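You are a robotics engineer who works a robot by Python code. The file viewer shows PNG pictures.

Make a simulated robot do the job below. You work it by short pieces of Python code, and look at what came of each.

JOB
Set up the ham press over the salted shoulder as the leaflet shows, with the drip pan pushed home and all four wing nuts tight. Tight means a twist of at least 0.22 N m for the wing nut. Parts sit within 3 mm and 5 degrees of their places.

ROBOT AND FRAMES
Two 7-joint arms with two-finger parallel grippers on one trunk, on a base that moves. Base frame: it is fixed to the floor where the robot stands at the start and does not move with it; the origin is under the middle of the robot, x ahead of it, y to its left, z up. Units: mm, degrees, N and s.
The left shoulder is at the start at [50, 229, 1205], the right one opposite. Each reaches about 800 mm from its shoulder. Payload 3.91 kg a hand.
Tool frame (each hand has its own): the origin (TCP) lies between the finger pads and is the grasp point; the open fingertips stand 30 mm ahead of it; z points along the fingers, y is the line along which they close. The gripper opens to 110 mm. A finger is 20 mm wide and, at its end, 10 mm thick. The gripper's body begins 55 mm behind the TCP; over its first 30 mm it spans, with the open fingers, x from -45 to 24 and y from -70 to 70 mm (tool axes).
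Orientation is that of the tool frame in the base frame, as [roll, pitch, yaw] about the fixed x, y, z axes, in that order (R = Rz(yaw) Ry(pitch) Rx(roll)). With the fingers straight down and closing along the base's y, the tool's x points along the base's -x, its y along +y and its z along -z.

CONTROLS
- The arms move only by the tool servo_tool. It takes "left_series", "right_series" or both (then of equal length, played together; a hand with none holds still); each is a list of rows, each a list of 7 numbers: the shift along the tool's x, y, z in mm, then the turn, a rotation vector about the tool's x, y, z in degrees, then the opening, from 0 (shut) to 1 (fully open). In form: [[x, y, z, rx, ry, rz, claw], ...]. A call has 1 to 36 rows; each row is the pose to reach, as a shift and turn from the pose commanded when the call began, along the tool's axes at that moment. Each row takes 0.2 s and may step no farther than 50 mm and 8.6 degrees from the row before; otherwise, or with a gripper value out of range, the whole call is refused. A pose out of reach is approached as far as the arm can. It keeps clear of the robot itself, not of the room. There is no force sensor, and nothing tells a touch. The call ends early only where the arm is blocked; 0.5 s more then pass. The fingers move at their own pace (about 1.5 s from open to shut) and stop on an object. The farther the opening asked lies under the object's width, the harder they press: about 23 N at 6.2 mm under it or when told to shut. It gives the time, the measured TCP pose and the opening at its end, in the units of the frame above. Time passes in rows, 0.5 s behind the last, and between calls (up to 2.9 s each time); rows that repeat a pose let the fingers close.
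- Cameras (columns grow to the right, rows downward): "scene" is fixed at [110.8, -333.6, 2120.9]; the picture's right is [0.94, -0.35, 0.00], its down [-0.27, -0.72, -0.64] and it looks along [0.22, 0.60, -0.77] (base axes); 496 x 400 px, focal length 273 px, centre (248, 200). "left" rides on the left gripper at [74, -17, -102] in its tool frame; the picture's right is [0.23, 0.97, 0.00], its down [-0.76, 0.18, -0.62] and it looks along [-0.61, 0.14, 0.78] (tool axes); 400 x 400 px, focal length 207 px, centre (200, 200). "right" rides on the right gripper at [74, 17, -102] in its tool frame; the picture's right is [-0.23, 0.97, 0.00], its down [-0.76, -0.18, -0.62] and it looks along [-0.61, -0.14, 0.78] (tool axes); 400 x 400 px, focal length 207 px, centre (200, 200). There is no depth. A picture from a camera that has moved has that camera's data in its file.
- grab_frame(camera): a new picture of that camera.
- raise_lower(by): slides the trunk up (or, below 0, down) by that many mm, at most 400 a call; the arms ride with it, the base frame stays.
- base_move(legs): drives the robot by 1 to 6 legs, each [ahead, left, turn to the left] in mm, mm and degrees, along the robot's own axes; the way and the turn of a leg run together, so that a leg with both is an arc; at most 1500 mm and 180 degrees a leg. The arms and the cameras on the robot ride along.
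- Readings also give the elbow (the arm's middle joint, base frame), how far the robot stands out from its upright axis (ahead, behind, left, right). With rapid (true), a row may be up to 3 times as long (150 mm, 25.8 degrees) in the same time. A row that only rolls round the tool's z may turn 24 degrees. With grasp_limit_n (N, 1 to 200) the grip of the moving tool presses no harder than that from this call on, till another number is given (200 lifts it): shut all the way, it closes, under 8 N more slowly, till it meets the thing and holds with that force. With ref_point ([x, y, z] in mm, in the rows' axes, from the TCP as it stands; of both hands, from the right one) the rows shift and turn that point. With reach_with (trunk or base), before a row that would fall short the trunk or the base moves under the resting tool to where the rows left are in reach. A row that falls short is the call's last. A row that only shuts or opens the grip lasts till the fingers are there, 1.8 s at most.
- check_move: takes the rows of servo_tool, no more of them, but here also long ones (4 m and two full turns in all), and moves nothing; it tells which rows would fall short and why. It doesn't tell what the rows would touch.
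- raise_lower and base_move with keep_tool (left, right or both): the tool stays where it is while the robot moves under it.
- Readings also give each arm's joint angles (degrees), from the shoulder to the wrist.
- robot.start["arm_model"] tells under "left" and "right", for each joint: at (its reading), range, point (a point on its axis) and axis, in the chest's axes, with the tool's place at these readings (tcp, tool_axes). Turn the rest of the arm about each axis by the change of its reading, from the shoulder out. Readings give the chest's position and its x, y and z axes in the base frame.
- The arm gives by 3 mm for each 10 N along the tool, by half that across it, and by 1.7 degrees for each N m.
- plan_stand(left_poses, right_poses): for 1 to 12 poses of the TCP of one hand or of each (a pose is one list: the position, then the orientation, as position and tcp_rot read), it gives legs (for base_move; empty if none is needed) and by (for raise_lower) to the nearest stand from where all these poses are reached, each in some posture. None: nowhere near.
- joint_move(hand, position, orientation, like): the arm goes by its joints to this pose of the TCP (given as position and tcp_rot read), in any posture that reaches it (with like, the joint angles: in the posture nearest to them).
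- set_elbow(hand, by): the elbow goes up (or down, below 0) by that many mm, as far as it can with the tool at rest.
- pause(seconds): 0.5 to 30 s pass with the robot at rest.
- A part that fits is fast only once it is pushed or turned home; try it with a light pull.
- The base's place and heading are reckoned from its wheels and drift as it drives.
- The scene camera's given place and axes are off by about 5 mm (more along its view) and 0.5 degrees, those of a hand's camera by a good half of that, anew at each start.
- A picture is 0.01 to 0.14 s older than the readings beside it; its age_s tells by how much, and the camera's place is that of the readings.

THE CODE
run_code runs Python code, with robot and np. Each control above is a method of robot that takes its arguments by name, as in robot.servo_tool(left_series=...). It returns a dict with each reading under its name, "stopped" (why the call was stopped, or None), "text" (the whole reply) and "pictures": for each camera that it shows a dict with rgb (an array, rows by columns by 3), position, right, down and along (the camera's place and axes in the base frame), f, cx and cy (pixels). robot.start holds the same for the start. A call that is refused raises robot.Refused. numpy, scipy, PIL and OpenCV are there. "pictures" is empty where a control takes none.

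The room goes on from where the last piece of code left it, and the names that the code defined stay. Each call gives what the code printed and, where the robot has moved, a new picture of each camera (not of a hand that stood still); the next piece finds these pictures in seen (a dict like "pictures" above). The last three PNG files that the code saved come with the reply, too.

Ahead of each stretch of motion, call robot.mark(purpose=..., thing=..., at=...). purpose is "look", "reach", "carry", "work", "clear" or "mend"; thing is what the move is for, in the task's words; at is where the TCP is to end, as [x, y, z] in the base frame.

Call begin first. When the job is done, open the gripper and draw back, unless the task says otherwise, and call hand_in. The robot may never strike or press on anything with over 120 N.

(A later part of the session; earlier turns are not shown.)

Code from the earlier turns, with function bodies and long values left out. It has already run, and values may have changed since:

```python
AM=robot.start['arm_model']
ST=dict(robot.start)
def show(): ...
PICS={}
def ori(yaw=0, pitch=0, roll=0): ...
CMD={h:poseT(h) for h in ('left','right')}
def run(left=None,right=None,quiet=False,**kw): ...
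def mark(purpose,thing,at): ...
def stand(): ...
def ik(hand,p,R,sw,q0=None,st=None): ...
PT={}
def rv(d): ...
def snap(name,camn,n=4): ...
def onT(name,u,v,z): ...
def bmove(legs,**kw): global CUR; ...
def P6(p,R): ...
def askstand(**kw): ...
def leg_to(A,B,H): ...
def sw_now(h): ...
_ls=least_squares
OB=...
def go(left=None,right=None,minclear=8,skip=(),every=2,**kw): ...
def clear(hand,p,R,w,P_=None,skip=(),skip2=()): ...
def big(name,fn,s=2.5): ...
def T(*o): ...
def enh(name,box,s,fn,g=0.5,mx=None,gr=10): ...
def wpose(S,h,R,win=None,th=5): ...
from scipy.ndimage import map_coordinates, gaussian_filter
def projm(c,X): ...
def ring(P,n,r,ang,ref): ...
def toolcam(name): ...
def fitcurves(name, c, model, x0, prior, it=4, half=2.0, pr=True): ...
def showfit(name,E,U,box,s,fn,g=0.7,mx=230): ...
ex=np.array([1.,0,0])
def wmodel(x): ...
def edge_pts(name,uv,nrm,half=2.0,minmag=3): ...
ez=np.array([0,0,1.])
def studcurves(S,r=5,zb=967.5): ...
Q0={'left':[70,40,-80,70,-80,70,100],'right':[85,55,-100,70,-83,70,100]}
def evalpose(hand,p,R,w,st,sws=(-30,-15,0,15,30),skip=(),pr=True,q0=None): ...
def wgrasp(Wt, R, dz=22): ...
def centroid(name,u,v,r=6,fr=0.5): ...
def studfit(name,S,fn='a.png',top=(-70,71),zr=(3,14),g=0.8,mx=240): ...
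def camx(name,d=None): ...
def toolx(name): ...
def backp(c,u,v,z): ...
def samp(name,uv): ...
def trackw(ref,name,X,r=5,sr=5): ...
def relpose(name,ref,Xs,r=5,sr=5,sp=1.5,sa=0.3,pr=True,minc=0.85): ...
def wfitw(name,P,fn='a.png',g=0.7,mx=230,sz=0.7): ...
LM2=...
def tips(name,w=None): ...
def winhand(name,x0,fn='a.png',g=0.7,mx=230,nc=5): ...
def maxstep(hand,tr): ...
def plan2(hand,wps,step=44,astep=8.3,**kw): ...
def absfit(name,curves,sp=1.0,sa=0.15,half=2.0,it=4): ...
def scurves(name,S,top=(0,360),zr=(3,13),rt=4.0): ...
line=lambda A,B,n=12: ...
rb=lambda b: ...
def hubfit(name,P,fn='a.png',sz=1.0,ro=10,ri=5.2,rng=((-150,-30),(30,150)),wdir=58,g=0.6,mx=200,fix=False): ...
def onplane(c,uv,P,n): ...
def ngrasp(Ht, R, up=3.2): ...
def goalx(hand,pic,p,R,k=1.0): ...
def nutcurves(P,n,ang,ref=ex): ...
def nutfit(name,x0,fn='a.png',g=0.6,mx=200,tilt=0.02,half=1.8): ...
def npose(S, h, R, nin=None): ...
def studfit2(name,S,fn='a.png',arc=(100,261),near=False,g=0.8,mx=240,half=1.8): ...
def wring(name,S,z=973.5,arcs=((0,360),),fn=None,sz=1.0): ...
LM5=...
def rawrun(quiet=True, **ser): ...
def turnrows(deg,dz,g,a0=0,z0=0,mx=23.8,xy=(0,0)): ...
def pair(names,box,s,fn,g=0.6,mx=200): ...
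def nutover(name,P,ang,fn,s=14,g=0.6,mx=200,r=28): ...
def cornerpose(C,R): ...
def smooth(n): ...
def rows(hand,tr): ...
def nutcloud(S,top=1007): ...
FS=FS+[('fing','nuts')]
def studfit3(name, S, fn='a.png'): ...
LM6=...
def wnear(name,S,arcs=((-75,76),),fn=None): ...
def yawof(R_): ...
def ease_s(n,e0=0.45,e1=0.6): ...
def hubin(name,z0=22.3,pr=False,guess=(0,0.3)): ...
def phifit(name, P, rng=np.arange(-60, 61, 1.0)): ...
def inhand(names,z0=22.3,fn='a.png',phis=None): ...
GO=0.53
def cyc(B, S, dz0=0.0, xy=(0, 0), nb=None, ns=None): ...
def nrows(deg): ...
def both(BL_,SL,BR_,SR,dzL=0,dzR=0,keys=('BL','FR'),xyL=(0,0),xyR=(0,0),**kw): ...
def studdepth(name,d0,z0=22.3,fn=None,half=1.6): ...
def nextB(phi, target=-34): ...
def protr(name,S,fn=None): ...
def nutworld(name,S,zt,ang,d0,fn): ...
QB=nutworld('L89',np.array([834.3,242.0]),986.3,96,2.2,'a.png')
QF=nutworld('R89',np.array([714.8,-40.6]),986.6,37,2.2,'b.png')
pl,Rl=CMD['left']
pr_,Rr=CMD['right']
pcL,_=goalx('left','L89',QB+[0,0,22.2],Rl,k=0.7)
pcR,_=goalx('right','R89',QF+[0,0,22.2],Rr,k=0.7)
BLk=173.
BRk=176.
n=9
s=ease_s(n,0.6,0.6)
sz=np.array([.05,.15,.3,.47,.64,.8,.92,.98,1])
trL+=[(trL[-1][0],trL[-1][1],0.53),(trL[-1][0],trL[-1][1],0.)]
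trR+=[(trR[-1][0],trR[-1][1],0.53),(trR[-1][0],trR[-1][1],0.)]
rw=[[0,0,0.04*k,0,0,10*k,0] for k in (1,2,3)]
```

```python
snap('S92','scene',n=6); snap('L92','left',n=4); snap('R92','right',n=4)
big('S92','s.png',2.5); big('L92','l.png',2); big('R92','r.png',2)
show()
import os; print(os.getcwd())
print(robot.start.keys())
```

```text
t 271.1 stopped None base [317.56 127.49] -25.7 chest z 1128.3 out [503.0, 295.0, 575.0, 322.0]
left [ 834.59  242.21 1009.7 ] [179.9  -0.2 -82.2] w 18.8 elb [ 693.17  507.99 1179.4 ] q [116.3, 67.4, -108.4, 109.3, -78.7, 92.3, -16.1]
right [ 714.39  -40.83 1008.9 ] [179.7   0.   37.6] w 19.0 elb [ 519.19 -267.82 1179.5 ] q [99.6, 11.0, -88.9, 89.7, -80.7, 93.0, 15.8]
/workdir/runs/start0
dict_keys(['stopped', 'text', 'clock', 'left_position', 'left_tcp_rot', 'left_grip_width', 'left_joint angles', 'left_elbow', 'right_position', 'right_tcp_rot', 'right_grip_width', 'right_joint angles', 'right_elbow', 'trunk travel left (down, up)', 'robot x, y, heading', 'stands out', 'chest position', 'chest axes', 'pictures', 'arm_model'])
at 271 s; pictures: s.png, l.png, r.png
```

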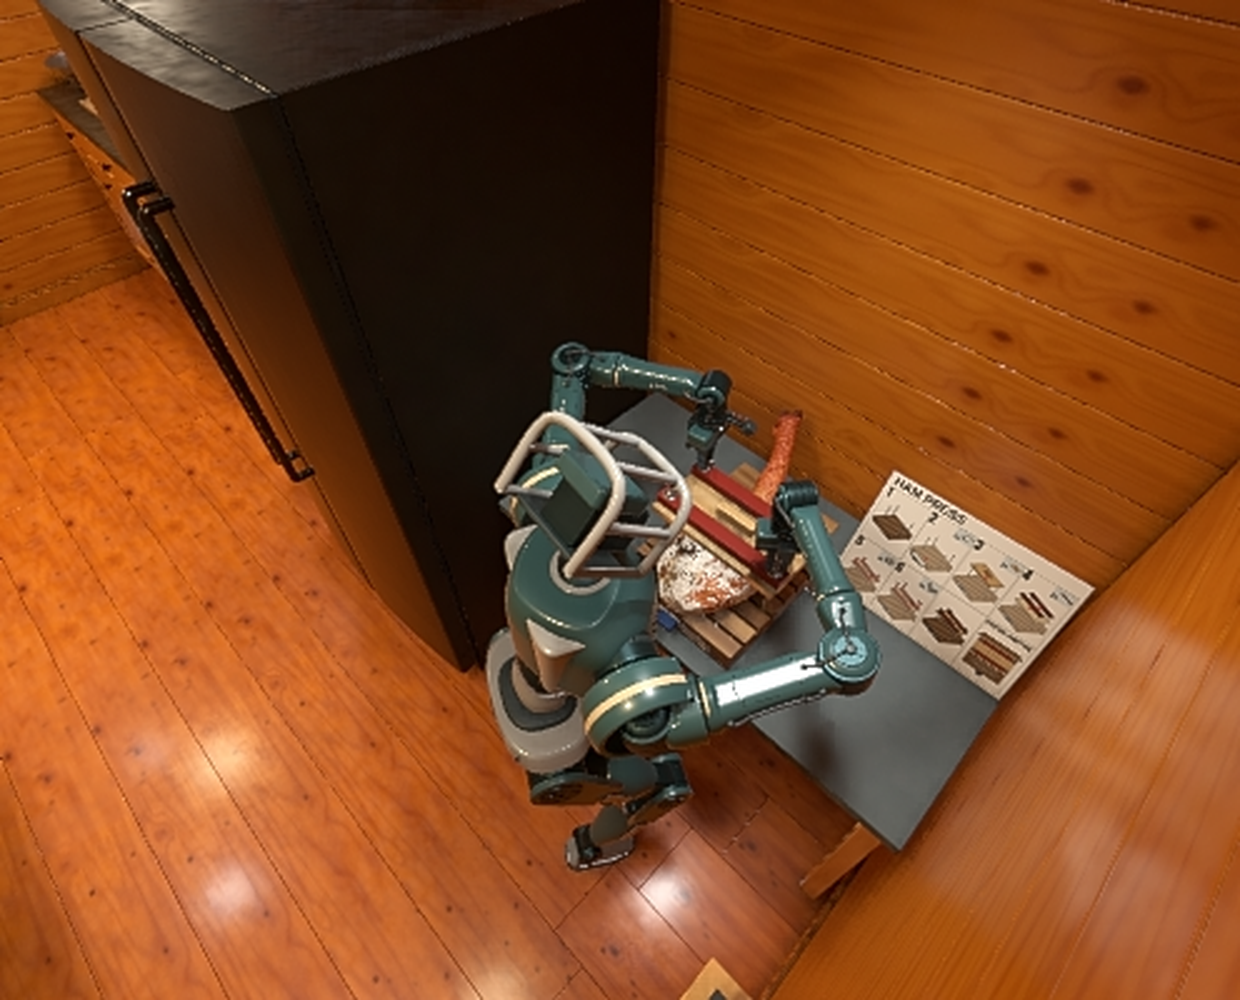

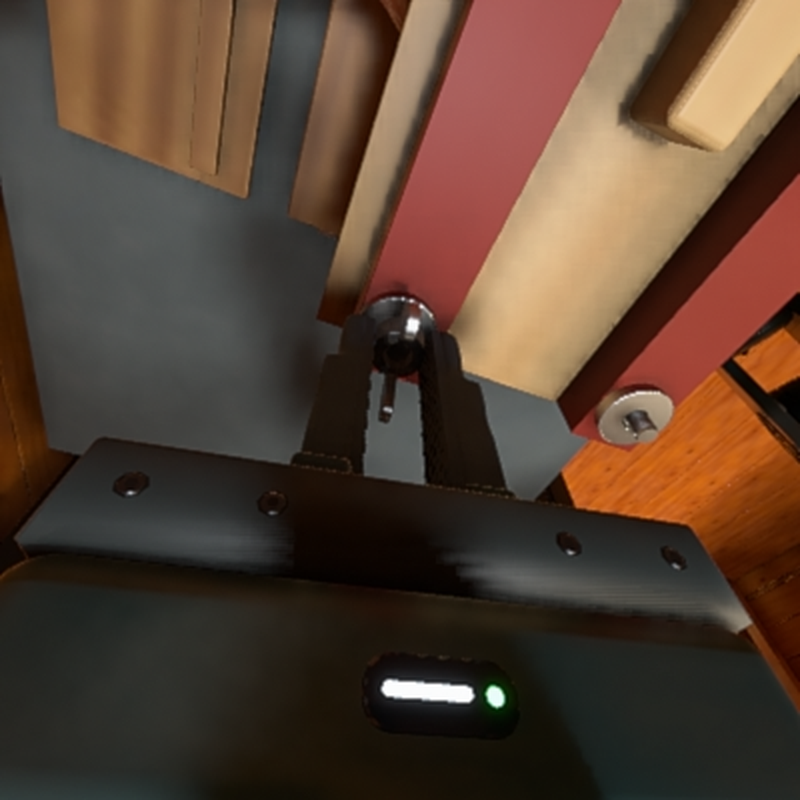

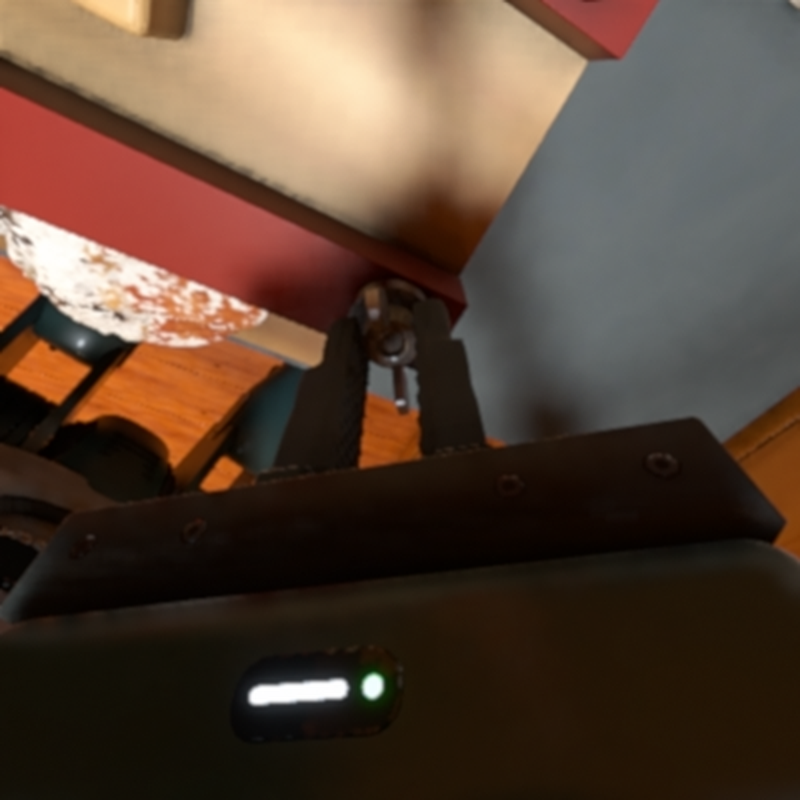

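```python
for k,P in OB.items(): print(k,P.min(0).round(),P.max(0).round(),len(P))
print('fridge foot',onT('S92',470/2.5,668/2.5,0))
print(OB['shank'][::max(1,len(OB['shank'])//25)].round())
print(FS if 'FS' in globals() else None)
print(sw_now('left'),sw_now('right'))
print({k:np.round(v,1).tolist() for k,v in PT.items()})
print(LM2,LM5,LM6)
```

```text
shank [870.  47. 833.] [1090.  196. 1035.] 1260
board [682. -66. 925.] [867. 269. 968.] 3932
deck [573. -65. 760.] [906. 269. 818.] 4512
studs [709. -46. 818.] [839. 249. 984.] 448
wall [   0. -521.  700.] [1123. 1000. 1500.] 14596
ham [580. -15. 840.] [890. 209. 925.] 450
leaflet [ 907. -505.  765.] [1110.  -70. 1000.] 1750
bars [697. -66. 942.] [853. 268. 968.] 2300
nuts [690. -66. 987.] [ 860.  266. 1007.] 288
fridge foot [327.65 727.56   0.  ]
[[ 870.  148.  891.]
 [ 875.  118.  842.]
 [ 885.   65.  872.]
 [ 895.   78.  941.]
 [ 905.  133.  947.]
 [ 910.  147.  906.]
 [ 920.  114.  884.]
 [ 930.   87.  926.]
 [ 940.  114.  970.]
 [ 950.  151.  958.]
 [ 955.  149.  926.]
 [ 965.  117.  925.]
 [ 975.  110.  968.]
 [ 985.  142.  991.]
 [ 995.  165.  967.]
 [1000.  152.  944.]
 [1010.  125.  959.]
 [1020.  132.  999.]
 [1030.  166. 1005.]
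 [1035.  177.  979.]
 [1045.  155.  963.]
 [1055.  136.  992.]
 [1065.  156. 1025.]
 [1075.  188. 1014.]
 [1080.  186.  983.]
 [1090.  157.  979.]]
[('fing', 'bars'), ('fing', 'board'), ('fing', 'studs'), ('fing', 'ham'), ('fing', 'nuts')]
4.33072816905089 4.478687049303643
{'bNL': [567.7, -144.0, 785.0], 'bNR': [558.2, -427.7, 785.1], 'bFR': [871.0, -420.4, 785.2], 'bFc1': [853.9, -443.1, 785.1], 'bFc2': [889.4, -443.0, 785.1], 'bFc1b': [854.1, -443.4, 759.5], 'leaf': [907.5, -506.5, 765.4], 'tab1': [694.7, -434.1, 781.7], 'tab2': [740.3, -433.7, 781.7], 'dFLt': [577.1, 267.5, 818.7], 'dFRt': [573.0, -61.9, 818.8], 'dFLb': [577.8, 267.8, 760.1], 'dFRb': [573.4, -61.4, 759.7], 'sFR': [714.8, -41.1, 984.4], 'tblFR': [517.0, -504.7, 758.9], 'dBLt': [905.5, 263.1, 818.7], 'bFL': [866.6, -136.6, 785.1], 'sBL': [834.6, 241.1, 984.5], 'sBR': [830.8, -42.6, 984.4], 'hFR': [922.1, 333.9, 777.9], 'hBR': [1038.1, 332.4, 777.9], 'hFL': [925.7, 617.6, 777.9], 'hBL': [1041.8, 616.1, 777.9], 'mBR': [1072.7, -21.1, 765.0], 'mBL': [1077.4, 278.3, 765.0], 'W1': [970.7, 11.9, 780.6], 'cFL': [893.4, 642.9, 777.9], 'cFR': [889.3, 310.7, 777.9], 'sFL': [718.6, 242.7, 984.5], 'fBL': [834.6, 241.0, 818.8], 'fFR': [714.8, -41.1, 822.6], 'W2': [975.0, 162.3, 780.5], 'W3': [976.6, 239.5, 780.5], 'W4': [1022.4, 257.0, 770.9], 'mFR': [941.4, -19.3, 765.0], 'rB': [982.2, -9.7, 773.8], 'rF': [963.6, -10.1, 775.1], 'N1': [1026.0, 20.3, 777.1], 'N2': [1009.7, 77.8, 776.8], 'N3': [1011.3, 124.3, 777.1], 'N4': [1022.6, 204.1, 777.5], 'mFL': [945.7, 279.0, 765.0]}
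[array([945.59, 278.97, 765.3 ]), array([1076.89,  277.68,  765.3 ]), array([967.87, 268.85, 775.  ]), array([1015.05,  256.4 ,  771.5 ]), array([1022.43,  204.04,  778.  ]), array([874.2 , 274.61, 763.  ]), array([985.73, 269.33, 775.  ])] [array([735.6, 265.5, 967. ]), array([735.77, 265.18, 941.5 ]), array([850.88, 265.3 , 967.  ]), array([815.87, 264.1 , 941.5 ]), array([864.75, 264.98, 941.5 ]), array([943.86, 279.81, 765.  ]), array([1073.73,  278.46,  765.  ]), array([903.83, 265.1 , 818.  ]), array([721.51, 245.88, 977.  ]), array([763.01, 144.95, 966.  ]), array([1010.4 ,  127.04,  777.  ]), array([670.51, 268.84, 818.  ]), array([700.76, 265.51, 967.  ])] [array([811.37, -64.88, 967.  ]), array([811.55, -66.19, 941.5 ]), array([732.77, -62.16, 941.5 ]), array([572.21, -59.9 , 818.  ]), array([613.8 , -57.36, 818.  ]), array([830.14, -41.14, 977.  ]), array([ 829.23,  -18.4 , 1000.  ]), array([636.62,  47.58, 900.  ]), array([637.2 ,  14.93, 870.  ])]
at 271 s; pictures: none, as the robot has not moved
```

```python
ST2=[317,108,1130,27.7]
N1=np.array([1026.3,21.3,777.3]); N2=np.array([1009.6,78,777.3])
def ev1(hand,p,R,w,st,sws=(-10,5,20,35)):
    best=None
    for sw in sws:
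        for q7 in (100,-60):
            qq=list(Q0[hand]); qq[6]=q7
            q,P_,e,m=ik(hand,p,R,sw,np.array(qq,float),st)
            if e<1: break
        if e>1: continue
        cl=clear(hand,p,R,w,P_)
        if best is None or cl[0][0]>best[0][0][0]: best=(cl,sw,q.round().astype(int).tolist(),round(m))
    return best
for yaw in (45,60,73,85,230,253,275):
    R=ori(yaw,0,0); p=ngrasp(N1,R)
    print('N1',yaw,ev1('right',p,R,36,ST2,(5,25)))
```

```text
N1 45 ([(13, 'body', 'wall'), (17, 'elbow', 'nuts'), (19, 'fore', 'studs'), (23, 'upper', 'nuts'), (25, 'fore', 'bars')], 5, [76, 39, -91, 42, -91, 75, 167], 5)
N1 60 ([(12, 'body', 'wall'), (17, 'elbow', 'nuts'), (19, 'fore', 'studs'), (23, 'upper', 'nuts'), (25, 'fore', 'bars')], 5, [76, 39, -91, 42, -91, 75, 152], 20)
N1 73 ([(13, 'cam', 'leaflet'), (14, 'body', 'wall'), (17, 'elbow', 'nuts'), (19, 'fore', 'studs'), (23, 'upper', 'nuts')], 5, [76, 39, -91, 42, -91, 75, 139], 33)
N1 85 ([(0, 'cam', 'leaflet'), (17, 'elbow', 'nuts'), (19, 'fore', 'studs'), (20, 'body', 'wall'), (23, 'upper', 'nuts')], 5, [76, 39, -91, 42, -91, 75, 127], 40)
N1 230 ([(5, 'cam', 'wall'), (16, 'body', 'leaflet'), (16, 'elbow', 'nuts'), (19, 'fore', 'studs'), (22, 'upper', 'nuts')], 5, [76, 38, -91, 42, -91, 75, -18], 40)
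N1 253 ([(20, 'body', 'wall'), (28, 'cam', 'wall'), (36, 'fore', 'studs'), (36, 'wrist', 'wall'), (37, 'elbow', 'nuts')], 25, [84, 37, -115, 42, -72, 68, -43], 32)
N1 275 ([(20, 'body', 'wall'), (29, 'cam', 'shank'), (36, 'fore', 'studs'), (36, 'wrist', 'wall'), (37, 'elbow', 'nuts')], 25, [84, 37, -115, 42, -72, 68, -65], 32)
at 271 s; pictures: none, as the robot has not moved
```

```python
print(GO)
qL0=list(ST['left_joint angles']);qR0=list(ST['right_joint angles'])
mark('clear','wing nuts',CMD['left'][0])
r=rawrun(left=[[0,0,0,0,0,0,0.42]],right=[[0,0,0,0,0,0,0.42]],quiet=False)
snap('L93','left',n=6); snap('R93','right',n=6)
print(qL0,qR0)
big('L93','l.png',2); big('R93','r.png',2)
```

```text
0.53
t 271.8 stopped None base [317.47 127.53] -25.7 chest z 1128.2 out [504.0, 295.0, 575.0, 321.0]
left [ 833.95  242.5  1008.9 ] [179.9  -0.2 -82.2] w 46.0 elb [ 693.17  507.99 1179.4 ] q [116.3, 67.5, -108.5, 109.4, -78.8, 92.1, -16.1]
right [ 715.16  -41.07 1010.1 ] [179.7   0.   37.6] w 46.0 elb [ 521.24 -270.07 1181.3 ] q [99.6, 10.9, -88.9, 89.6, -80.7, 93.0, 15.8]
[116.3, 67.4, -108.4, 109.3, -78.7, 92.3, -16.1] [99.6, 11.0, -88.9, 89.7, -80.7, 93.0, 15.8]
at 272 s; pictures: scene, right, left, l.png, r.png
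```

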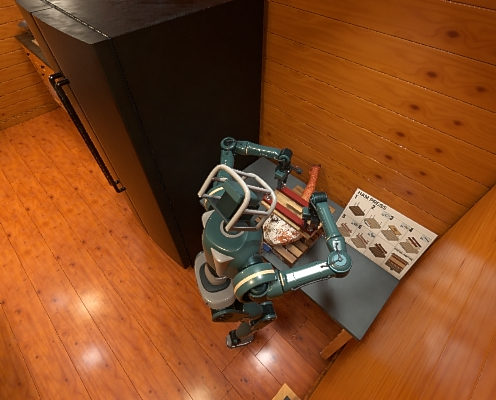

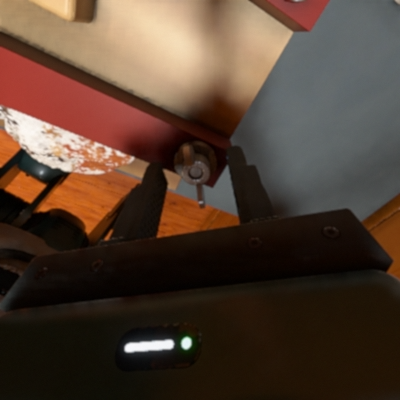

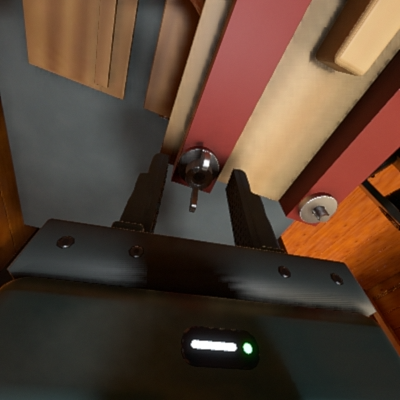

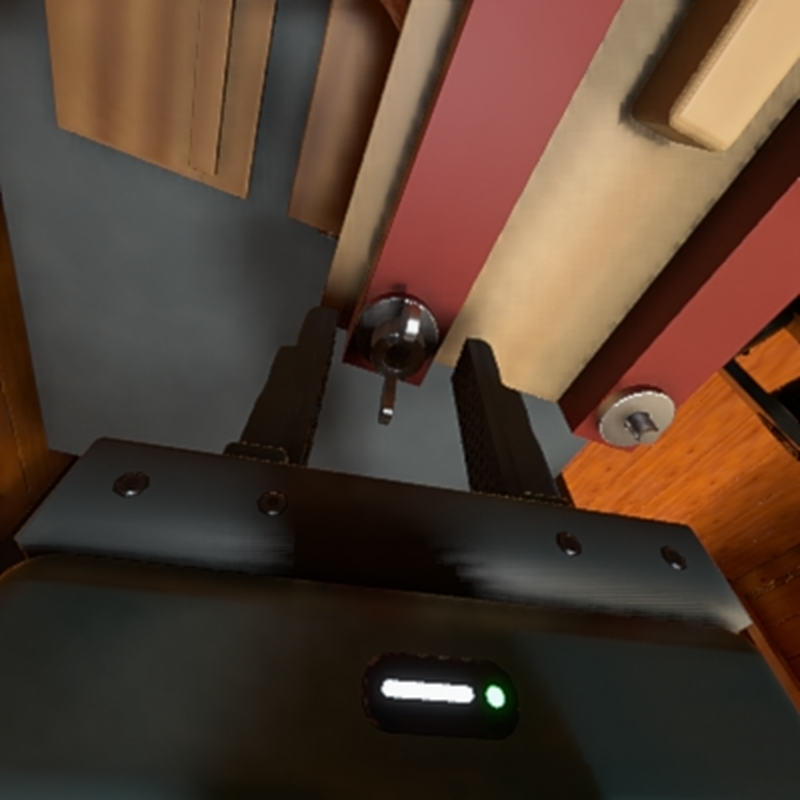

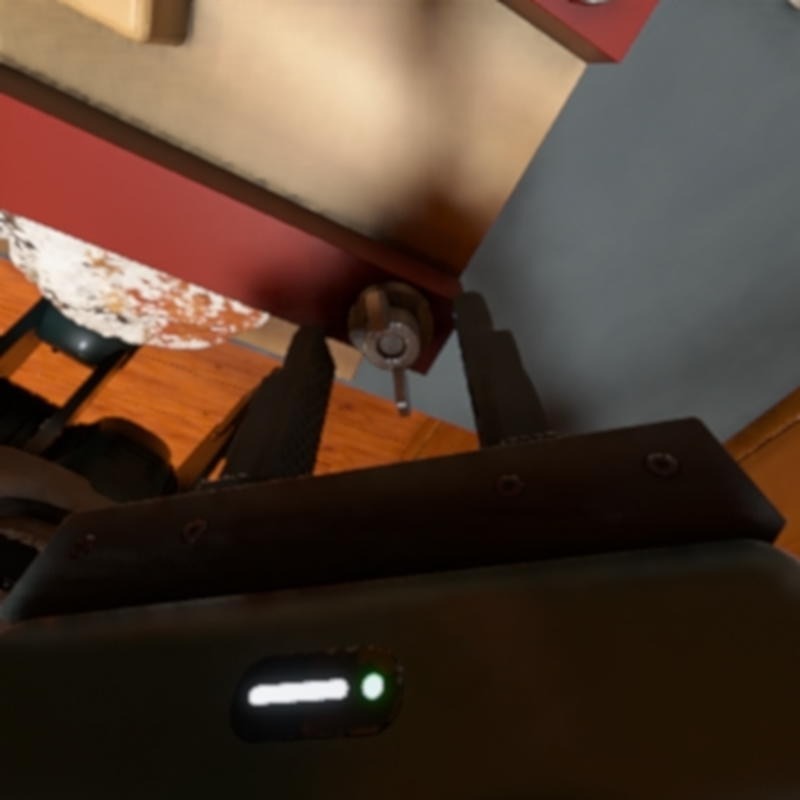

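```python
def smallmove(a,b,feats,r=7):
    # pose change of the tool between two nearly equal pictures, in the tool frame of a
    ca=camx(a); X=[];UV=[]
    A=PICS[a]['rgb'].astype(float).mean(2);B_=PICS[b]['rgb'].astype(float).mean(2)
    from scipy.ndimage import spline_filter
    Bs=spline_filter(B_,3); yy,xx=np.mgrid[-r:r+1,-r:r+1]
    for u,v,z in feats:
        t=map_coordinates(A,[yy+v-.5,xx+u-.5],order=3,mode='nearest')
        def f(x):
            w=map_coordinates(Bs,[yy+x[1]-.5,xx+x[0]-.5],order=3,prefilter=False,mode='nearest');return ((w-w.mean())/w.std()-(t-t.mean())/t.std()).ravel()
        q=_ls(f,np.array([u,v],float),diff_step=1e-4)
        X.append(backp(ca,u,v,z)); UV.append(q.x)
    X=np.array(X);UV=np.array(UV); p,R_=toolx(a); XT=(X-p)@R_; ct=toolcam(a)
    U0=projm(ct,XT); f0=np.array([[u,v] for u,v,z in feats])
    def f(d): return (projm(ct,(XT-d[:3])@rv(d[3:]))-U0-(UV-f0)).ravel()/0.1
    s=_ls(f,np.zeros(6),loss='soft_l1')
    print(a,b,'move (tool frame)',s.x.round(2),'sd',np.sqrt(np.diag(np.linalg.inv(s.jac.T@s.jac))).round(2),'rms',np.sqrt((s.fun**2).mean()).round(2))
    print('  shifts',(UV-f0).round(2).tolist())
fl=[(29,63,765),(123,97,765),(108,87,775),(146,107,818),(336,62,1000),(362,75,1000),(318,206,975),(280,200,941),(24,223,760),(350,125,967),(240,130,941),(362,185,700)]
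fr=[(72,21,1000),(92,22,950),(292,31,941),(308,30,941),(65,141,900),(100,150,900),(35,140,900),(128,160,860),(15,125,900),(45,176,100),(90,165,880)]
smallmove('L92','L93',[f for f in fl if f not in ((350,125,967),(240,130,941))]); smallmove('R92','R93',fr)
```

```text
Traceback (most recent call last):
  File "code205", line 22, in <module>
    smallmove('L92','L93',[f for f in fl if f not in ((350,125,967),(240,130,941))]); smallmove('R92','R93',fr)
    ~~~~~~~~~^^^^^^^^^^^^^^^^^^^^^^^^^^^^^^^^^^^^^^^^^^^^^^^^^^^^^^^^^^^^^^^^^^^^^^^
  File "code205", line 17, in smallmove
    s=_ls(f,np.zeros(6),loss='soft_l1')
  File "code205", line 16, in f
    def f(d): return (projm(ct,(XT-d[:3])@rv(d[3:]))-U0-(UV-f0)).ravel()/0.1
                      ~~~~~~~~~~~~~~~~~~~~~~~~~~~~~~~~~^^~~~~~~
ValueError: operands could not be broadcast together with shapes (10,2,1) (10,2)
at 272 s; pictures: none, as the robot has not moved
```

```python
def smallmove(a,b,feats,r=7):
    ca=camx(a); X=[];UV=[]
    A=PICS[a]['rgb'].astype(float).mean(2);B_=PICS[b]['rgb'].astype(float).mean(2)
    from scipy.ndimage import spline_filter
    Bs=spline_filter(B_,3); yy,xx=np.mgrid[-r:r+1,-r:r+1]
    for u,v,z in feats:
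        t=map_coordinates(A,[yy+v-.5,xx+u-.5],order=3,mode='nearest')
        def f(x):
            x=np.ravel(x)
            w=map_coordinates(Bs,[yy+x[1]-.5,xx+x[0]-.5],order=3,prefilter=False,mode='nearest');return ((w-w.mean())/w.std()-(t-t.mean())/t.std()).ravel()
        q=_ls(f,np.array([u,v],float),diff_step=1e-4)
        X.append(np.ravel(backp(ca,u,v,z))); UV.append(np.ravel(q.x))
    X=np.array(X);UV=np.array(UV); p,R_=toolx(a); XT=(X-p)@R_; ct=toolcam(a)
    U0=projm(ct,XT); f0=np.array([[u,v] for u,v,z in feats])
    def f(d): return (projm(ct,(XT-d[:3])@rv(d[3:]))-U0-(UV-f0)).ravel()/0.1
    s=_ls(f,np.zeros(6),loss='soft_l1')
    print(a,b,'move (tool frame)',s.x.round(2),'sd',np.sqrt(np.diag(np.linalg.inv(s.jac.T@s.jac))).round(2),'rms',np.sqrt((s.fun**2).mean()).round(2))
    print('  shifts',(UV-f0).round(2).tolist())
smallmove('L92','L93',[f for f in fl if f not in ((350,125,967),(240,130,941))]); smallmove('R92','R93',fr)
```

```text
L92 L93 move (tool frame) [-0.06  0.25  1.24  0.04 -0.04  0.07] sd [0.05 0.09 0.11 0.03 0.04 0.03] rms 1.24
  shifts [[-0.56, 0.18], [-0.13, -0.01], [-0.4, 0.03], [-0.22, 0.09], [0.97, -0.08], [1.29, -0.11], [0.76, 0.67], [0.46, 0.56], [-0.16, 0.35], [0.79, 0.49]]
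R92 R93 move (tool frame) [0.84 0.14 0.11 0.04 0.18 0.24] sd [0.06 0.07 0.09 0.03 0.05 0.03] rms 1.39
  shifts [[0.62, 3.33], [0.08, 2.93], [-0.51, 1.46], [-0.75, 1.73], [0.99, 1.57], [0.68, 1.45], [1.26, 1.65], [0.6, 1.2], [1.41, 2.05], [1.08, 0.99], [0.7, 1.1]]
at 272 s; pictures: none, as the robot has not moved
```

```python
def stripclear(p,R,w):
    # smallest a of the finger parts lower than the strip's top, minus the strip's back edge
    c=np.array([[x,y,z] for x in (-10,10) for y in (-w/2-10,-w/2,w/2,w/2+10) for z in (20,25,30)])@R.T+p
    c=c[c[:,2]<776]; return round(c[:,0].min()-983.2,1), round(c[:,2].min()-765.7,1)
for xd in (312,320,328,336):
  for pit in (8,12,16):
    R=ori(xd-180,pit,0); p=ngrasp(N2,R,up=2.0+10*np.sin(np.radians(pit)))
    print(xd,pit,stripclear(p,R,30),ev1('right',p,R,30,ST2,(15,30)))
```

```text
312 8 (np.float64(0.9), np.float64(2.6)) ([(10, 'wrist', 'shank'), (24, 'elbow', 'nuts'), (24, 'neck', 'shank'), (25, 'fore', 'shank'), (29, 'body', 'wall')], 30, [84, 30, -120, 35, -57, 70, 74], 27)
312 12 (np.float64(0.9), np.float64(2.6)) ([(13, 'elbow', 'nuts'), (22, 'body', 'wall'), (23, 'upper', 'nuts'), (23, 'wrist', 'shank'), (23, 'wrist', 'wall')], 30, [82, 28, -119, 28, -52, 73, 69], 26)
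312 16 (np.float64(1.0), np.float64(2.6)) ([(-5, 'elbow', 'nuts'), (7, 'upper', 'nuts'), (13, 'wrist', 'wall'), (15, 'body', 'wall'), (19, 'fore', 'studs')], 30, [79, 24, -117, 16, -47, 79, 62], 14)
320 8 (np.float64(2.4), np.float64(2.6)) ([(8, 'wrist', 'shank'), (19, 'elbow', 'nuts'), (21, 'cam', 'wall'), (22, 'neck', 'shank'), (23, 'fore', 'shank')], 30, [84, 28, -119, 32, -57, 72, 66], 28)
320 12 (np.float64(2.4), np.float64(2.6)) ([(4, 'elbow', 'nuts'), (15, 'cam', 'wall'), (15, 'upper', 'nuts'), (19, 'wrist', 'wall'), (20, 'wrist', 'shank')], 30, [81, 25, -118, 22, -52, 77, 59], 20)
320 16 (np.float64(2.5), np.float64(2.6)) None
328 8 (np.float64(4.3), np.float64(2.6)) ([(5, 'wrist', 'shank'), (12, 'cam', 'wall'), (15, 'elbow', 'nuts'), (20, 'fore', 'shank'), (20, 'neck', 'shank')], 30, [83, 27, -119, 30, -57, 73, 57], 28)
328 12 (np.float64(4.3), np.float64(2.6)) ([(-8, 'elbow', 'nuts'), (3, 'upper', 'nuts'), (4, 'cam', 'wall'), (15, 'wrist', 'wall'), (16, 'wrist', 'shank')], 30, [79, 20, -117, 12, -52, 81, 48], 10)
328 16 (np.float64(4.5), np.float64(2.6)) None
336 8 (np.float64(6.7), np.float64(2.6)) ([(2, 'cam', 'wall'), (2, 'wrist', 'shank'), (11, 'elbow', 'nuts'), (17, 'fore', 'shank'), (18, 'neck', 'shank')], 30, [82, 25, -119, 27, -57, 75, 48], 25)
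336 12 (np.float64(6.7), np.float64(2.6)) None
336 16 (np.float64(6.9), np.float64(2.6)) None
at 272 s; pictures: none, as the robot has not moved
```

```python
OB['nuts']=np.vstack([nutcloud(np.array([834.5,241.5]),1001),nutcloud(np.array([714.6,-40.7]),1001)])
R2=ori(138,11,0); p2=ngrasp(N2,R2,up=2.0+10*np.sin(np.radians(11)))
R1=ori(262,0,0); p1=ngrasp(N1,R1)
def arm_only(cl): return [c for c in cl]
for st in ([317,108,1130,27.7],[317,108,1150,27.7],[317,70,1130,27.7],[317,70,1150,27.7],[317,40,1140,27.7],[317,108,1150,35],[317,70,1150,35],[317,70,1170,35]):
    print(st)
    for nm,p,R in (('N2',p2,R2),('N1',p1,R1)):
        b=ev1('right',p,R,30,st,(4.5,))
        print('   ',nm,None if b is None else ([c for c in b[0] if c[1] in('elbow','upper','fore')],b[2]))
```

```text
[317, 108, 1130, 27.7]
    N2 ([(-3, 'elbow', 'nuts'), (8, 'upper', 'nuts'), (13, 'fore', 'studs')], [76, 28, -91, 27, -79, 80, 66])
    N1 ([(18, 'fore', 'studs'), (20, 'elbow', 'nuts'), (25, 'fore', 'bars'), (27, 'upper', 'nuts')], [75, 38, -90, 42, -91, 75, -50])
[317, 108, 1150, 27.7]
    N2 ([(1, 'elbow', 'nuts'), (15, 'upper', 'nuts'), (21, 'fore', 'studs')], [74, 25, -90, 20, -78, 79, 62])
    N1 ([(22, 'elbow', 'nuts'), (22, 'fore', 'studs'), (30, 'fore', 'bars'), (33, 'upper', 'nuts')], [73, 37, -89, 39, -91, 74, -52])
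[317, 70, 1130, 27.7]
    N2 ([(-12, 'elbow', 'nuts'), (1, 'upper', 'nuts'), (12, 'elbow', 'studs'), (15, 'fore', 'nuts'), (16, 'fore', 'studs')], [76, 15, -94, 8, -74, 81, 60])
    N1 ([(20, 'fore', 'studs'), (24, 'elbow', 'nuts'), (25, 'fore', 'bars'), (32, 'upper', 'nuts')], [76, 32, -91, 37, -90, 76, -49])
[317, 70, 1150, 27.7]
    N2 None
    N1 ([(22, 'fore', 'studs'), (24, 'elbow', 'nuts'), (29, 'fore', 'bars'), (35, 'upper', 'nuts')], [74, 30, -91, 33, -90, 74, -51])
[317, 40, 1140, 27.7]
    N2 None
    N1 ([(20, 'fore', 'studs'), (21, 'elbow', 'nuts'), (26, 'fore', 'bars'), (33, 'upper', 'nuts')], [76, 26, -92, 29, -89, 75, -51])
[317, 108, 1150, 35]
    N2 ([(24, 'elbow', 'nuts')], [71, 44, -86, 42, -81, 76, 72])
    N1 ([(31, 'fore', 'studs'), (34, 'fore', 'bars')], [69, 52, -84, 52, -94, 73, -47])
[317, 70, 1150, 35]
    N2 ([(25, 'fore', 'studs')], [72, 38, -88, 37, -80, 76, 73])
    N1 ([(35, 'fore', 'bars'), (35, 'fore', 'studs')], [71, 47, -87, 49, -93, 73, -44])
[317, 70, 1170, 35]
    N2 ([(27, 'elbow', 'nuts')], [70, 36, -87, 32, -80, 75, 70])
    N1 ([(37, 'fore', 'studs'), (39, 'fore', 'bars')], [69, 45, -86, 46, -93, 72, -46])
at 272 s; pictures: none, as the robot has not moved
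```

```python
for da in (0,20,40,60,80):
    try: print(da); askstand(right_poses=[P6(p2+[da,0,0],R2)])
    except Exception as e: print('err',e)
enh('S92',(170,160,330,360),6,'a.png',0.6)
print([ (k,np.round(p['base'],1).tolist()) for k,p in PICS.items() if p['cam']=='scene'])
```

```text
0
20
40
60
80
[('S0', [-0.6, -1.4, -0.2]), ('S1', [174.6, 120.0, 24.3]), ('S3', [175.0, 120.3, 24.3]), ('S6', [175.0, 120.3, 24.3]), ('S7', [175.0, 120.3, 24.3]), ('S10', [175.0, 120.3, 24.3]), ('S11', [-2.8, 46.3, 24.1]), ('S12', [-2.8, 46.3, 24.1]), ('S13', [-2.8, 46.3, 24.1]), ('S14', [-2.8, 46.3, 24.1]), ('S15', [-2.8, 46.3, 24.1]), ('S16', [-2.8, 46.3, 24.1]), ('S20', [233.8, 230.3, 5.1]), ('S24', [233.9, 230.3, 5.1]), ('S28', [242.5, 224.7, 52.2]), ('S31', [242.5, 224.7, 52.2]), ('S92', [236.1, 247.7, -1.2])]
at 272 s; pictures: a.png
```

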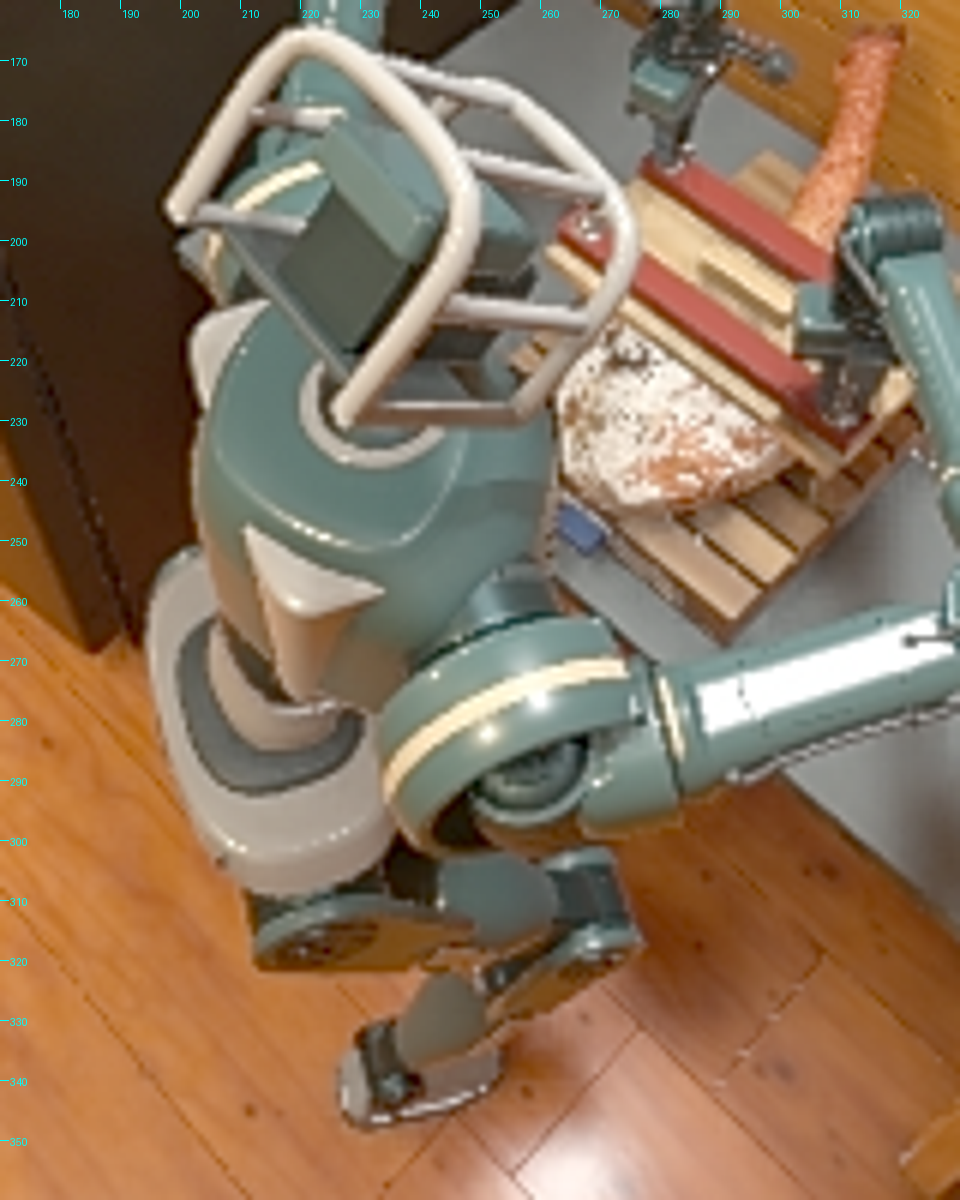

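```python
for da in (0,20,40,60,80,110):
    print(da,askstand(right=[(p2+[da,0,0],R2)]))
print(askstand(right=[(p2,R2),(p1,R1),(np.array([718.4,243,1010.]),ori(0,0,0)),(np.array([830.8,-42.6,1010.]),ori(0,0,0))],left=[(np.array([718.4,243,1010.]),ori(0,0,0))]))
enh('S28',(170,160,330,360),6,'a.png',0.6)
```

```text
0 ('legs: [[0.0, 0.0, 90.0]] | by: -300.0', array([317.42, 126.45]), np.float64(64.3))
20 ('legs: [[0.0, 0.0, 90.0]] | by: -300.0', array([317.42, 126.45]), np.float64(64.3))
40 ('legs: [[0.0, 0.0, 90.0]] | by: -300.0', array([317.42, 126.45]), np.float64(64.3))
60 ('legs: [[0.0, 0.0, 90.0]] | by: -300.0', array([317.42, 126.45]), np.float64(64.3))
80 legs: None
by: None
110 legs: None
by: None
legs: None
by: None
at 272 s; pictures: scene, a.png
```

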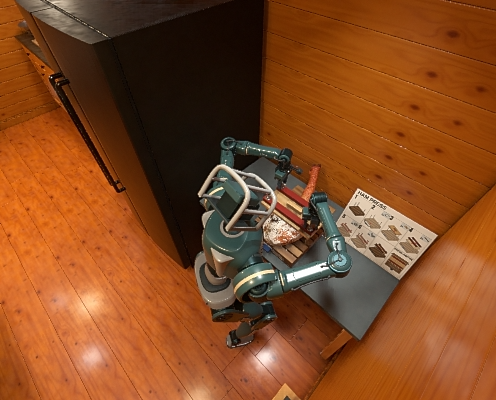

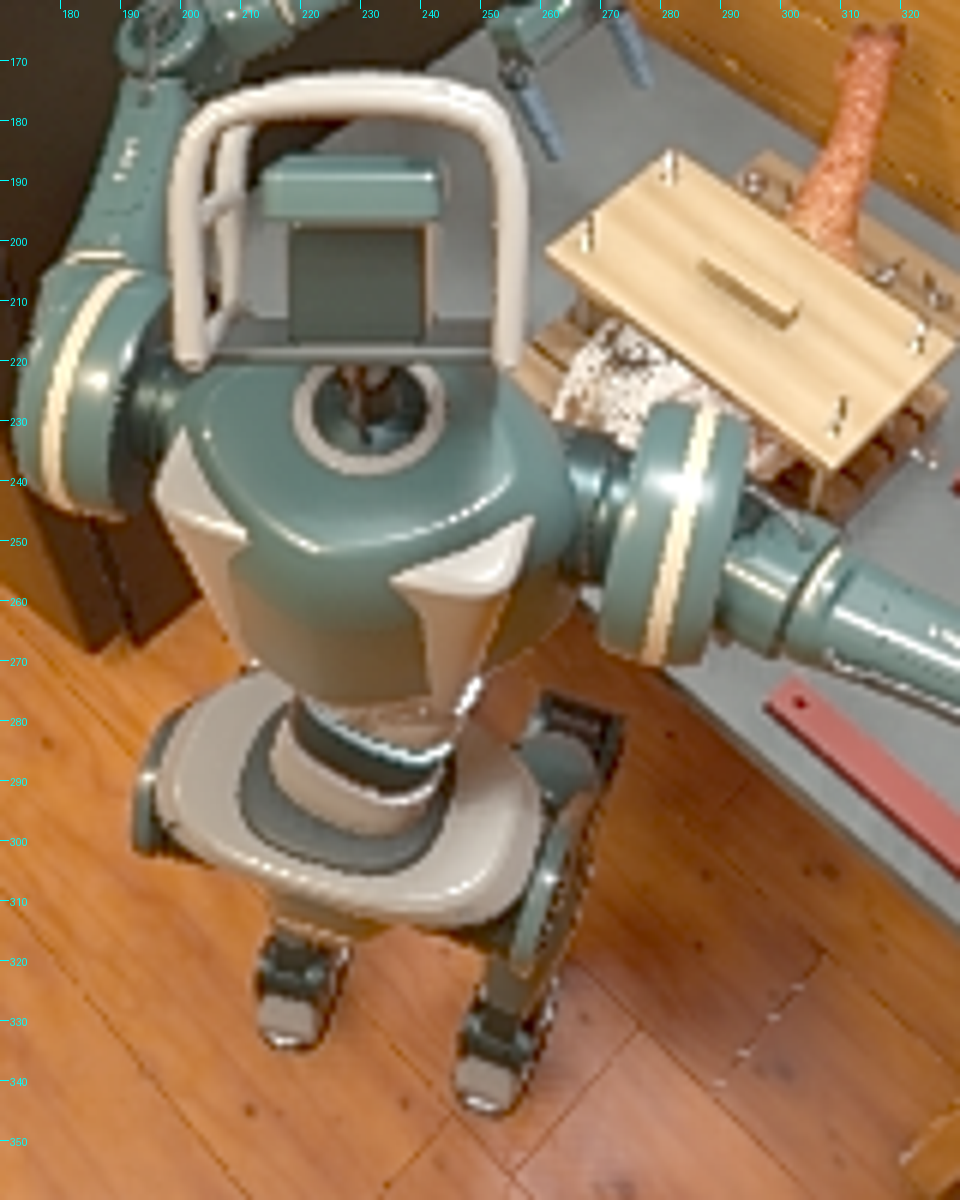

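```python
sFR=np.array([714.6,-40.7,984.3]);sBR=np.array([830.8,-42.6,984.3]);sBL=np.array([834.5,241.5,984.3]);sFL=np.array([718.4,243,984.3])
print(AM['right']['range'],AM['left']['range'])
for st in ([317,100,1130,34],[317,100,1130,38],[317,75,1130,38],[317,125,1130,38]):
    print(st)
    for nm,h,p,R in (('N2','right',p2,R2),('N1','right',p1,R1),('BR','right',sBR+[0,0,25],ori(0,0,0)),('FLr','right',sFL+[0,0,25],ori(0,0,0)),('FLl','left',sFL+[0,0,25],ori(0,0,0)),('BLl','left',sBL+[0,0,25],ori(0,0,0))):
        b=ev1(h,p,R,30,st,(4.5,))
        print('   ',nm,None if b is None else ([c for c in b[0] if c[1] in('elbow','upper','fore')],b[2]))
```

```text
[[-66.0, 170.0], [-23.0, 147.0], [-147.0, 147.0], [2.0, 144.0], [-164.0, 164.0], [-115.0, 115.0], [-172.0, 172.0]] [[-66.0, 170.0], [-23.0, 147.0], [-147.0, 147.0], [2.0, 144.0], [-164.0, 164.0], [-115.0, 115.0], [-172.0, 172.0]]
[317, 100, 1130, 34]
    N2 ([(19, 'elbow', 'nuts'), (19, 'fore', 'studs'), (21, 'upper', 'nuts')], [74, 43, -88, 42, -80, 78, 73])
    N1 ([(28, 'fore', 'studs'), (29, 'fore', 'bars'), (38, 'upper', 'nuts')], [73, 50, -87, 53, -93, 75, -45])
    BR ([], [175, 80, -168, 117, -78, 92, 243])
    FLr ([], [102, 35, -91, 108, -79, 92, 288])
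    FLl ([], [99, -4, -88, 78, -81, 93, 228])
    BLl None
[317, 100, 1130, 38]
    N2 ([(23, 'fore', 'studs')], [72, 51, -86, 50, -81, 77, 76])
    N1 ([(31, 'fore', 'bars'), (33, 'fore', 'studs')], [69, 58, -83, 58, -94, 75, -44])
    BR ([], [32, 102, -25, 120, -78, 92, 242])
    FLr ([], [103, 40, -92, 112, -79, 92, 290])
    FLl ([], [99, -9, -88, 74, -82, 93, 225])
    BLl None
[317, 75, 1130, 38]
    N2 ([(25, 'fore', 'studs')], [73, 47, -87, 47, -81, 77, 77])
    N1 ([(33, 'fore', 'bars'), (36, 'fore', 'studs')], [71, 55, -85, 57, -93, 75, -42])
    BR ([], [191, 80, -183, 119, -78, 92, 246])
    FLr ([], [102, 36, -92, 107, -79, 92, 290])
    FLl ([], [99, -6, -88, 75, -82, 93, 223])
    BLl None
[317, 125, 1130, 38]
    N2 ([(21, 'fore', 'studs'), (23, 'upper', 'nuts')], [70, 54, -84, 52, -82, 78, 74])
    N1 ([(29, 'fore', 'bars'), (29, 'fore', 'studs'), (34, 'upper', 'nuts')], [68, 61, -81, 60, -94, 75, -46])
    BR ([], [47, 104, -40, 120, -78, 92, 238])
    FLr ([], [104, 45, -93, 117, -78, 92, 290])
    FLl ([], [99, -12, -87, 72, -82, 93, 227])
    BLl None
at 272 s; pictures: none, as the robot has not moved
```

```python
for st in ([317,70,1130,33],[317,50,1130,34],[317,30,1130,35],[330,60,1130,32],[335,50,1130,31],[340,70,1130,29]):
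    print(st)
    for nm,h,p,R in (('N2','right',p2,R2),('N1','right',p1,R1),('BR','right',sBR+[0,0,25],ori(200,0,0)),('BR+','right',sBR+[0,0,75],ori(200,0,0)),('FLl','left',sFL+[0,0,25],ori(200,0,0))):
        b=ev1(h,p,R,30,st,(4.5,))
        print('   ',nm,None if b is None else ([c for c in b[0] if c[1] in('elbow','upper','fore')],b[2]))
```

```text
[317, 70, 1130, 33]
    N2 ([(17, 'elbow', 'nuts'), (17, 'fore', 'studs'), (21, 'upper', 'nuts')], [75, 35, -90, 36, -79, 78, 73])
    N1 ([(29, 'fore', 'bars'), (30, 'fore', 'studs')], [74, 44, -89, 49, -92, 75, -44])
    BR ([], [141, 77, -134, 116, -78, 92, 48])
    BR+ ([], [-29, 106, 43, 113, -72, 96, 47])
    FLl ([], [99, 1, -89, 81, -81, 93, 66])
[317, 50, 1130, 34]
    N2 ([(18, 'fore', 'studs'), (20, 'elbow', 'nuts')], [75, 34, -90, 34, -79, 78, 74])
    N1 ([(31, 'fore', 'bars'), (33, 'fore', 'studs')], [75, 43, -89, 48, -92, 75, -43])
    BR ([], [136, 76, -128, 116, -78, 92, 50])
    BR+ ([], [-34, 107, 49, 113, -72, 96, 49])
    FLl ([], [99, 3, -89, 80, -81, 93, 64])
[317, 30, 1130, 35]
    N2 ([(19, 'fore', 'studs'), (22, 'elbow', 'nuts')], [76, 32, -90, 32, -79, 78, 74])
    N1 ([(32, 'fore', 'bars'), (36, 'fore', 'studs')], [75, 42, -89, 47, -92, 75, -42])
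    BR ([], [131, 75, -123, 116, -78, 92, 53])
    BR+ ([], [141, 72, -126, 113, -72, 96, 52])
    FLl ([], [99, 4, -89, 79, -81, 93, 60])
[330, 60, 1130, 32]
    N2 ([(23, 'fore', 'studs')], [75, 35, -91, 40, -80, 77, 77])
    N1 ([(33, 'fore', 'bars'), (38, 'fore', 'studs')], [75, 43, -90, 52, -93, 75, -41])
    BR ([], [134, 76, -126, 118, -78, 92, 51])
    BR+ ([], [144, 72, -129, 115, -71, 96, 50])
    FLl ([], [99, 6, -89, 86, -81, 93, 68])
[335, 50, 1130, 31]
    N2 ([(24, 'fore', 'studs')], [76, 32, -91, 39, -80, 77, 77])
    N1 ([(35, 'fore', 'bars')], [75, 41, -91, 52, -92, 75, -40])
    BR ([], [126, 73, -118, 117, -78, 92, 53])
    BR+ ([], [137, 70, -121, 114, -71, 96, 52])
    FLl ([], [99, 9, -89, 89, -81, 93, 69])
[340, 70, 1130, 29]
    N2 ([(24, 'fore', 'studs')], [76, 33, -91, 41, -80, 77, 77])
    N1 ([(34, 'fore', 'bars'), (38, 'fore', 'studs')], [75, 41, -91, 53, -93, 75, -41])
    BR ([], [128, 74, -119, 118, -78, 92, 51])
    BR+ ([], [138, 71, -123, 115, -71, 96, 50])
    FLl ([], [100, 10, -89, 92, -81, 93, 73])
at 272 s; pictures: none, as the robot has not moved
```

```python
pL,RL=CMD['left']; pR,RR=CMD['right']
trL=plan2('left',[(pL+[0,0,32],RL,0.42),([815,240,1056],RL,0.42)],blend=15)
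trR=plan2('right',[(pR+[0,0,36],RR,0.42),([842,-45,1056],ori(180,0,0),0.36)],blend=12)
print(len(trL),len(trR),[t[0].round().tolist() for t in trR])
mark('clear','wing nuts',[842,-45,1056])
go(left=trL,right=trR,minclear=5,skip=[('fing','nuts'),('fing','bars'),('fing','studs')])
snap('L94','left',n=6); snap('R94','right',n=6)
```

```text
2 8 [[714.0, -40.0, 1022.0], [718.0, -40.0, 1043.0], [742.0, -41.0, 1047.0], [767.0, -42.0, 1049.0], [791.0, -43.0, 1052.0], [815.0, -44.0, 1054.0], [833.0, -45.0, 1055.0], [842.0, -45.0, 1056.0]]
left joint margin 19 end q [ 127.   66. -112.  111.  -72.   96.  -14.] elbow [ 688.  509. 1207.] [(84, ('fing', 'board'), [815.0, 240.0, 1056.0]), (95, ('elbow', 'wall'), [815.0, 240.0, 1056.0]), (109, ('upper', 'wall'), [815.0, 240.0, 1056.0]), (110, ('body', 'nuts'), [815.0, 240.0, 1056.0])]
right joint margin 10 end q [103. -13. -88.  35. -82. 100.  24.] elbow [ 564. -146. 1194.] [(71, ('fing', 'board'), [718.0, -40.0, 1043.0]), (91, ('fing', 'ham'), [718.0, -40.0, 1043.0]), (97, ('body', 'nuts'), [718.0, -40.0, 1043.0]), (115, ('body', 'studs'), [718.0, -40.0, 1043.0])]
t 274.0 stopped None base [317.47 127.53] -25.7 chest z 1129.8 out [647.0, 295.0, 573.0, 295.0]
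left [ 815.87  238.76 1057.1 ] [179.9  -0.2 -82.2] w 46.0 elb [ 690.61  510.8  1197.5 ] q [121.8, 66.8, -106.1, 110.5, -73.9, 98.0, -13.6]
right [ 843.23  -44.6  1056.6 ] [-179.9    0.1    0.2] w 39.7 elb [ 562.9  -143.67 1199.  ] q [103.2, -13.7, -90.4, 34.0, -79.7, 98.7, 22.6]
left err [ 0.87 -1.24  1.1 ] [-0.21, 0.07, 0.23]
right err [1.23 0.4  0.6 ] [0.1, 0.1, 0.2]
at 274 s; pictures: scene, right, left
```

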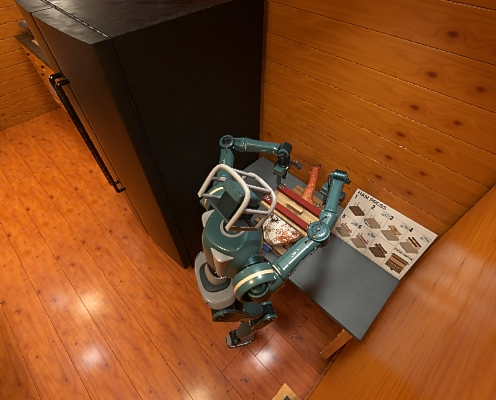

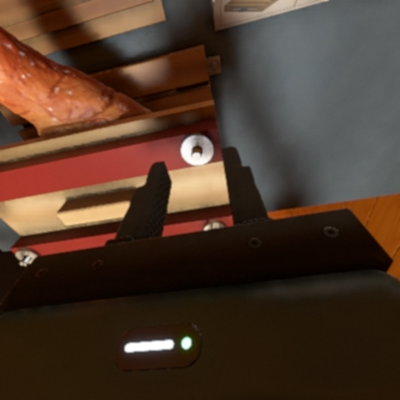

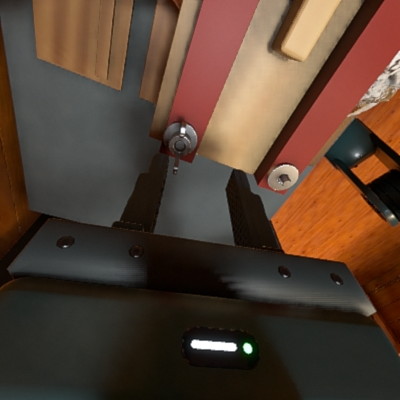

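```python
s0=stand(); s1=np.array([328,55,1130,32.])
for k in (0.25,0.5,0.75,1):
    st=s0+(s1-s0)*k
    for h in ('left','right'):
        q,P_,e,m=ik(h,*CMD[h],4.5,None,st); print(k,h,round(e,1),round(m),q.round().tolist(),P_[3].round().tolist(),clear(h,*CMD[h],45,P_)[:1])
leg=leg_to(328,55,32); print(leg)
mark('reach','wing nut',CMD['right'][0])
r=bmove([leg],keep_tool='both'); print(r['stopped'])
snap('L95','left',n=6); snap('R95','right',n=6); snap('S95','scene',n=6)
```

```text
0.25 left 0.0 18 [111.0, 48.0, -96.0, 99.0, -75.0, 97.0, -20.0] [661.0, 495.0, 1206.0] [(25, 'fing', 'nuts')]
0.25 right 0.0 17 [103.0, 12.0, -90.0, 65.0, -79.0, 98.0, 42.0] [609.0, -229.0, 1200.0] [(45, 'fing', 'studs')]
0.5 left 0.0 18 [105.0, 29.0, -91.0, 85.0, -77.0, 97.0, -29.0] [624.0, 468.0, 1204.0] [(25, 'fing', 'nuts')]
0.5 right 0.0 18 [106.0, 33.0, -93.0, 84.0, -77.0, 97.0, 54.0] [653.0, -275.0, 1204.0] [(45, 'fing', 'studs')]
0.75 left 0.0 17 [103.0, 9.0, -89.0, 68.0, -79.0, 98.0, -40.0] [582.0, 425.0, 1201.0] [(25, 'fing', 'nuts')]
0.75 right 0.0 18 [114.0, 54.0, -100.0, 99.0, -75.0, 97.0, 63.0] [690.0, -301.0, 1207.0] [(45, 'fing', 'studs')]
1 left 0.0 10 [103.0, -13.0, -87.0, 45.0, -81.0, 99.0, -56.0] [542.0, 355.0, 1197.0] [(25, 'fing', 'nuts')]
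1 right 0.0 19 [140.0, 72.0, -126.0, 112.0, -72.0, 96.0, 68.0] [714.0, -315.0, 1209.0] [(45, 'fing', 'studs')]
[7.15142485220235, -75.53019788711315, 57.7]
t 283.0 stopped None base [329.75  55.12] 32.6 chest z 1129.6 out [574.0, 295.0, 295.0, 585.0]
left [ 815.14  242.94 1057.7 ] [179.7  -0.1 -82.1] w 46.0 elb [ 538.71  351.11 1214.1 ] q [107.1, -13.9, -96.3, 42.9, -70.9, 95.4, -58.0]
right [ 844.96  -41.76 1056.6 ] [179.9  -0.1   0.6] w 39.7 elb [ 730.24 -311.58 1163.7 ] q [111.5, 74.4, -92.3, 111.4, -77.8, 105.0, 70.4]
None
at 283 s; pictures: scene, right, left
```

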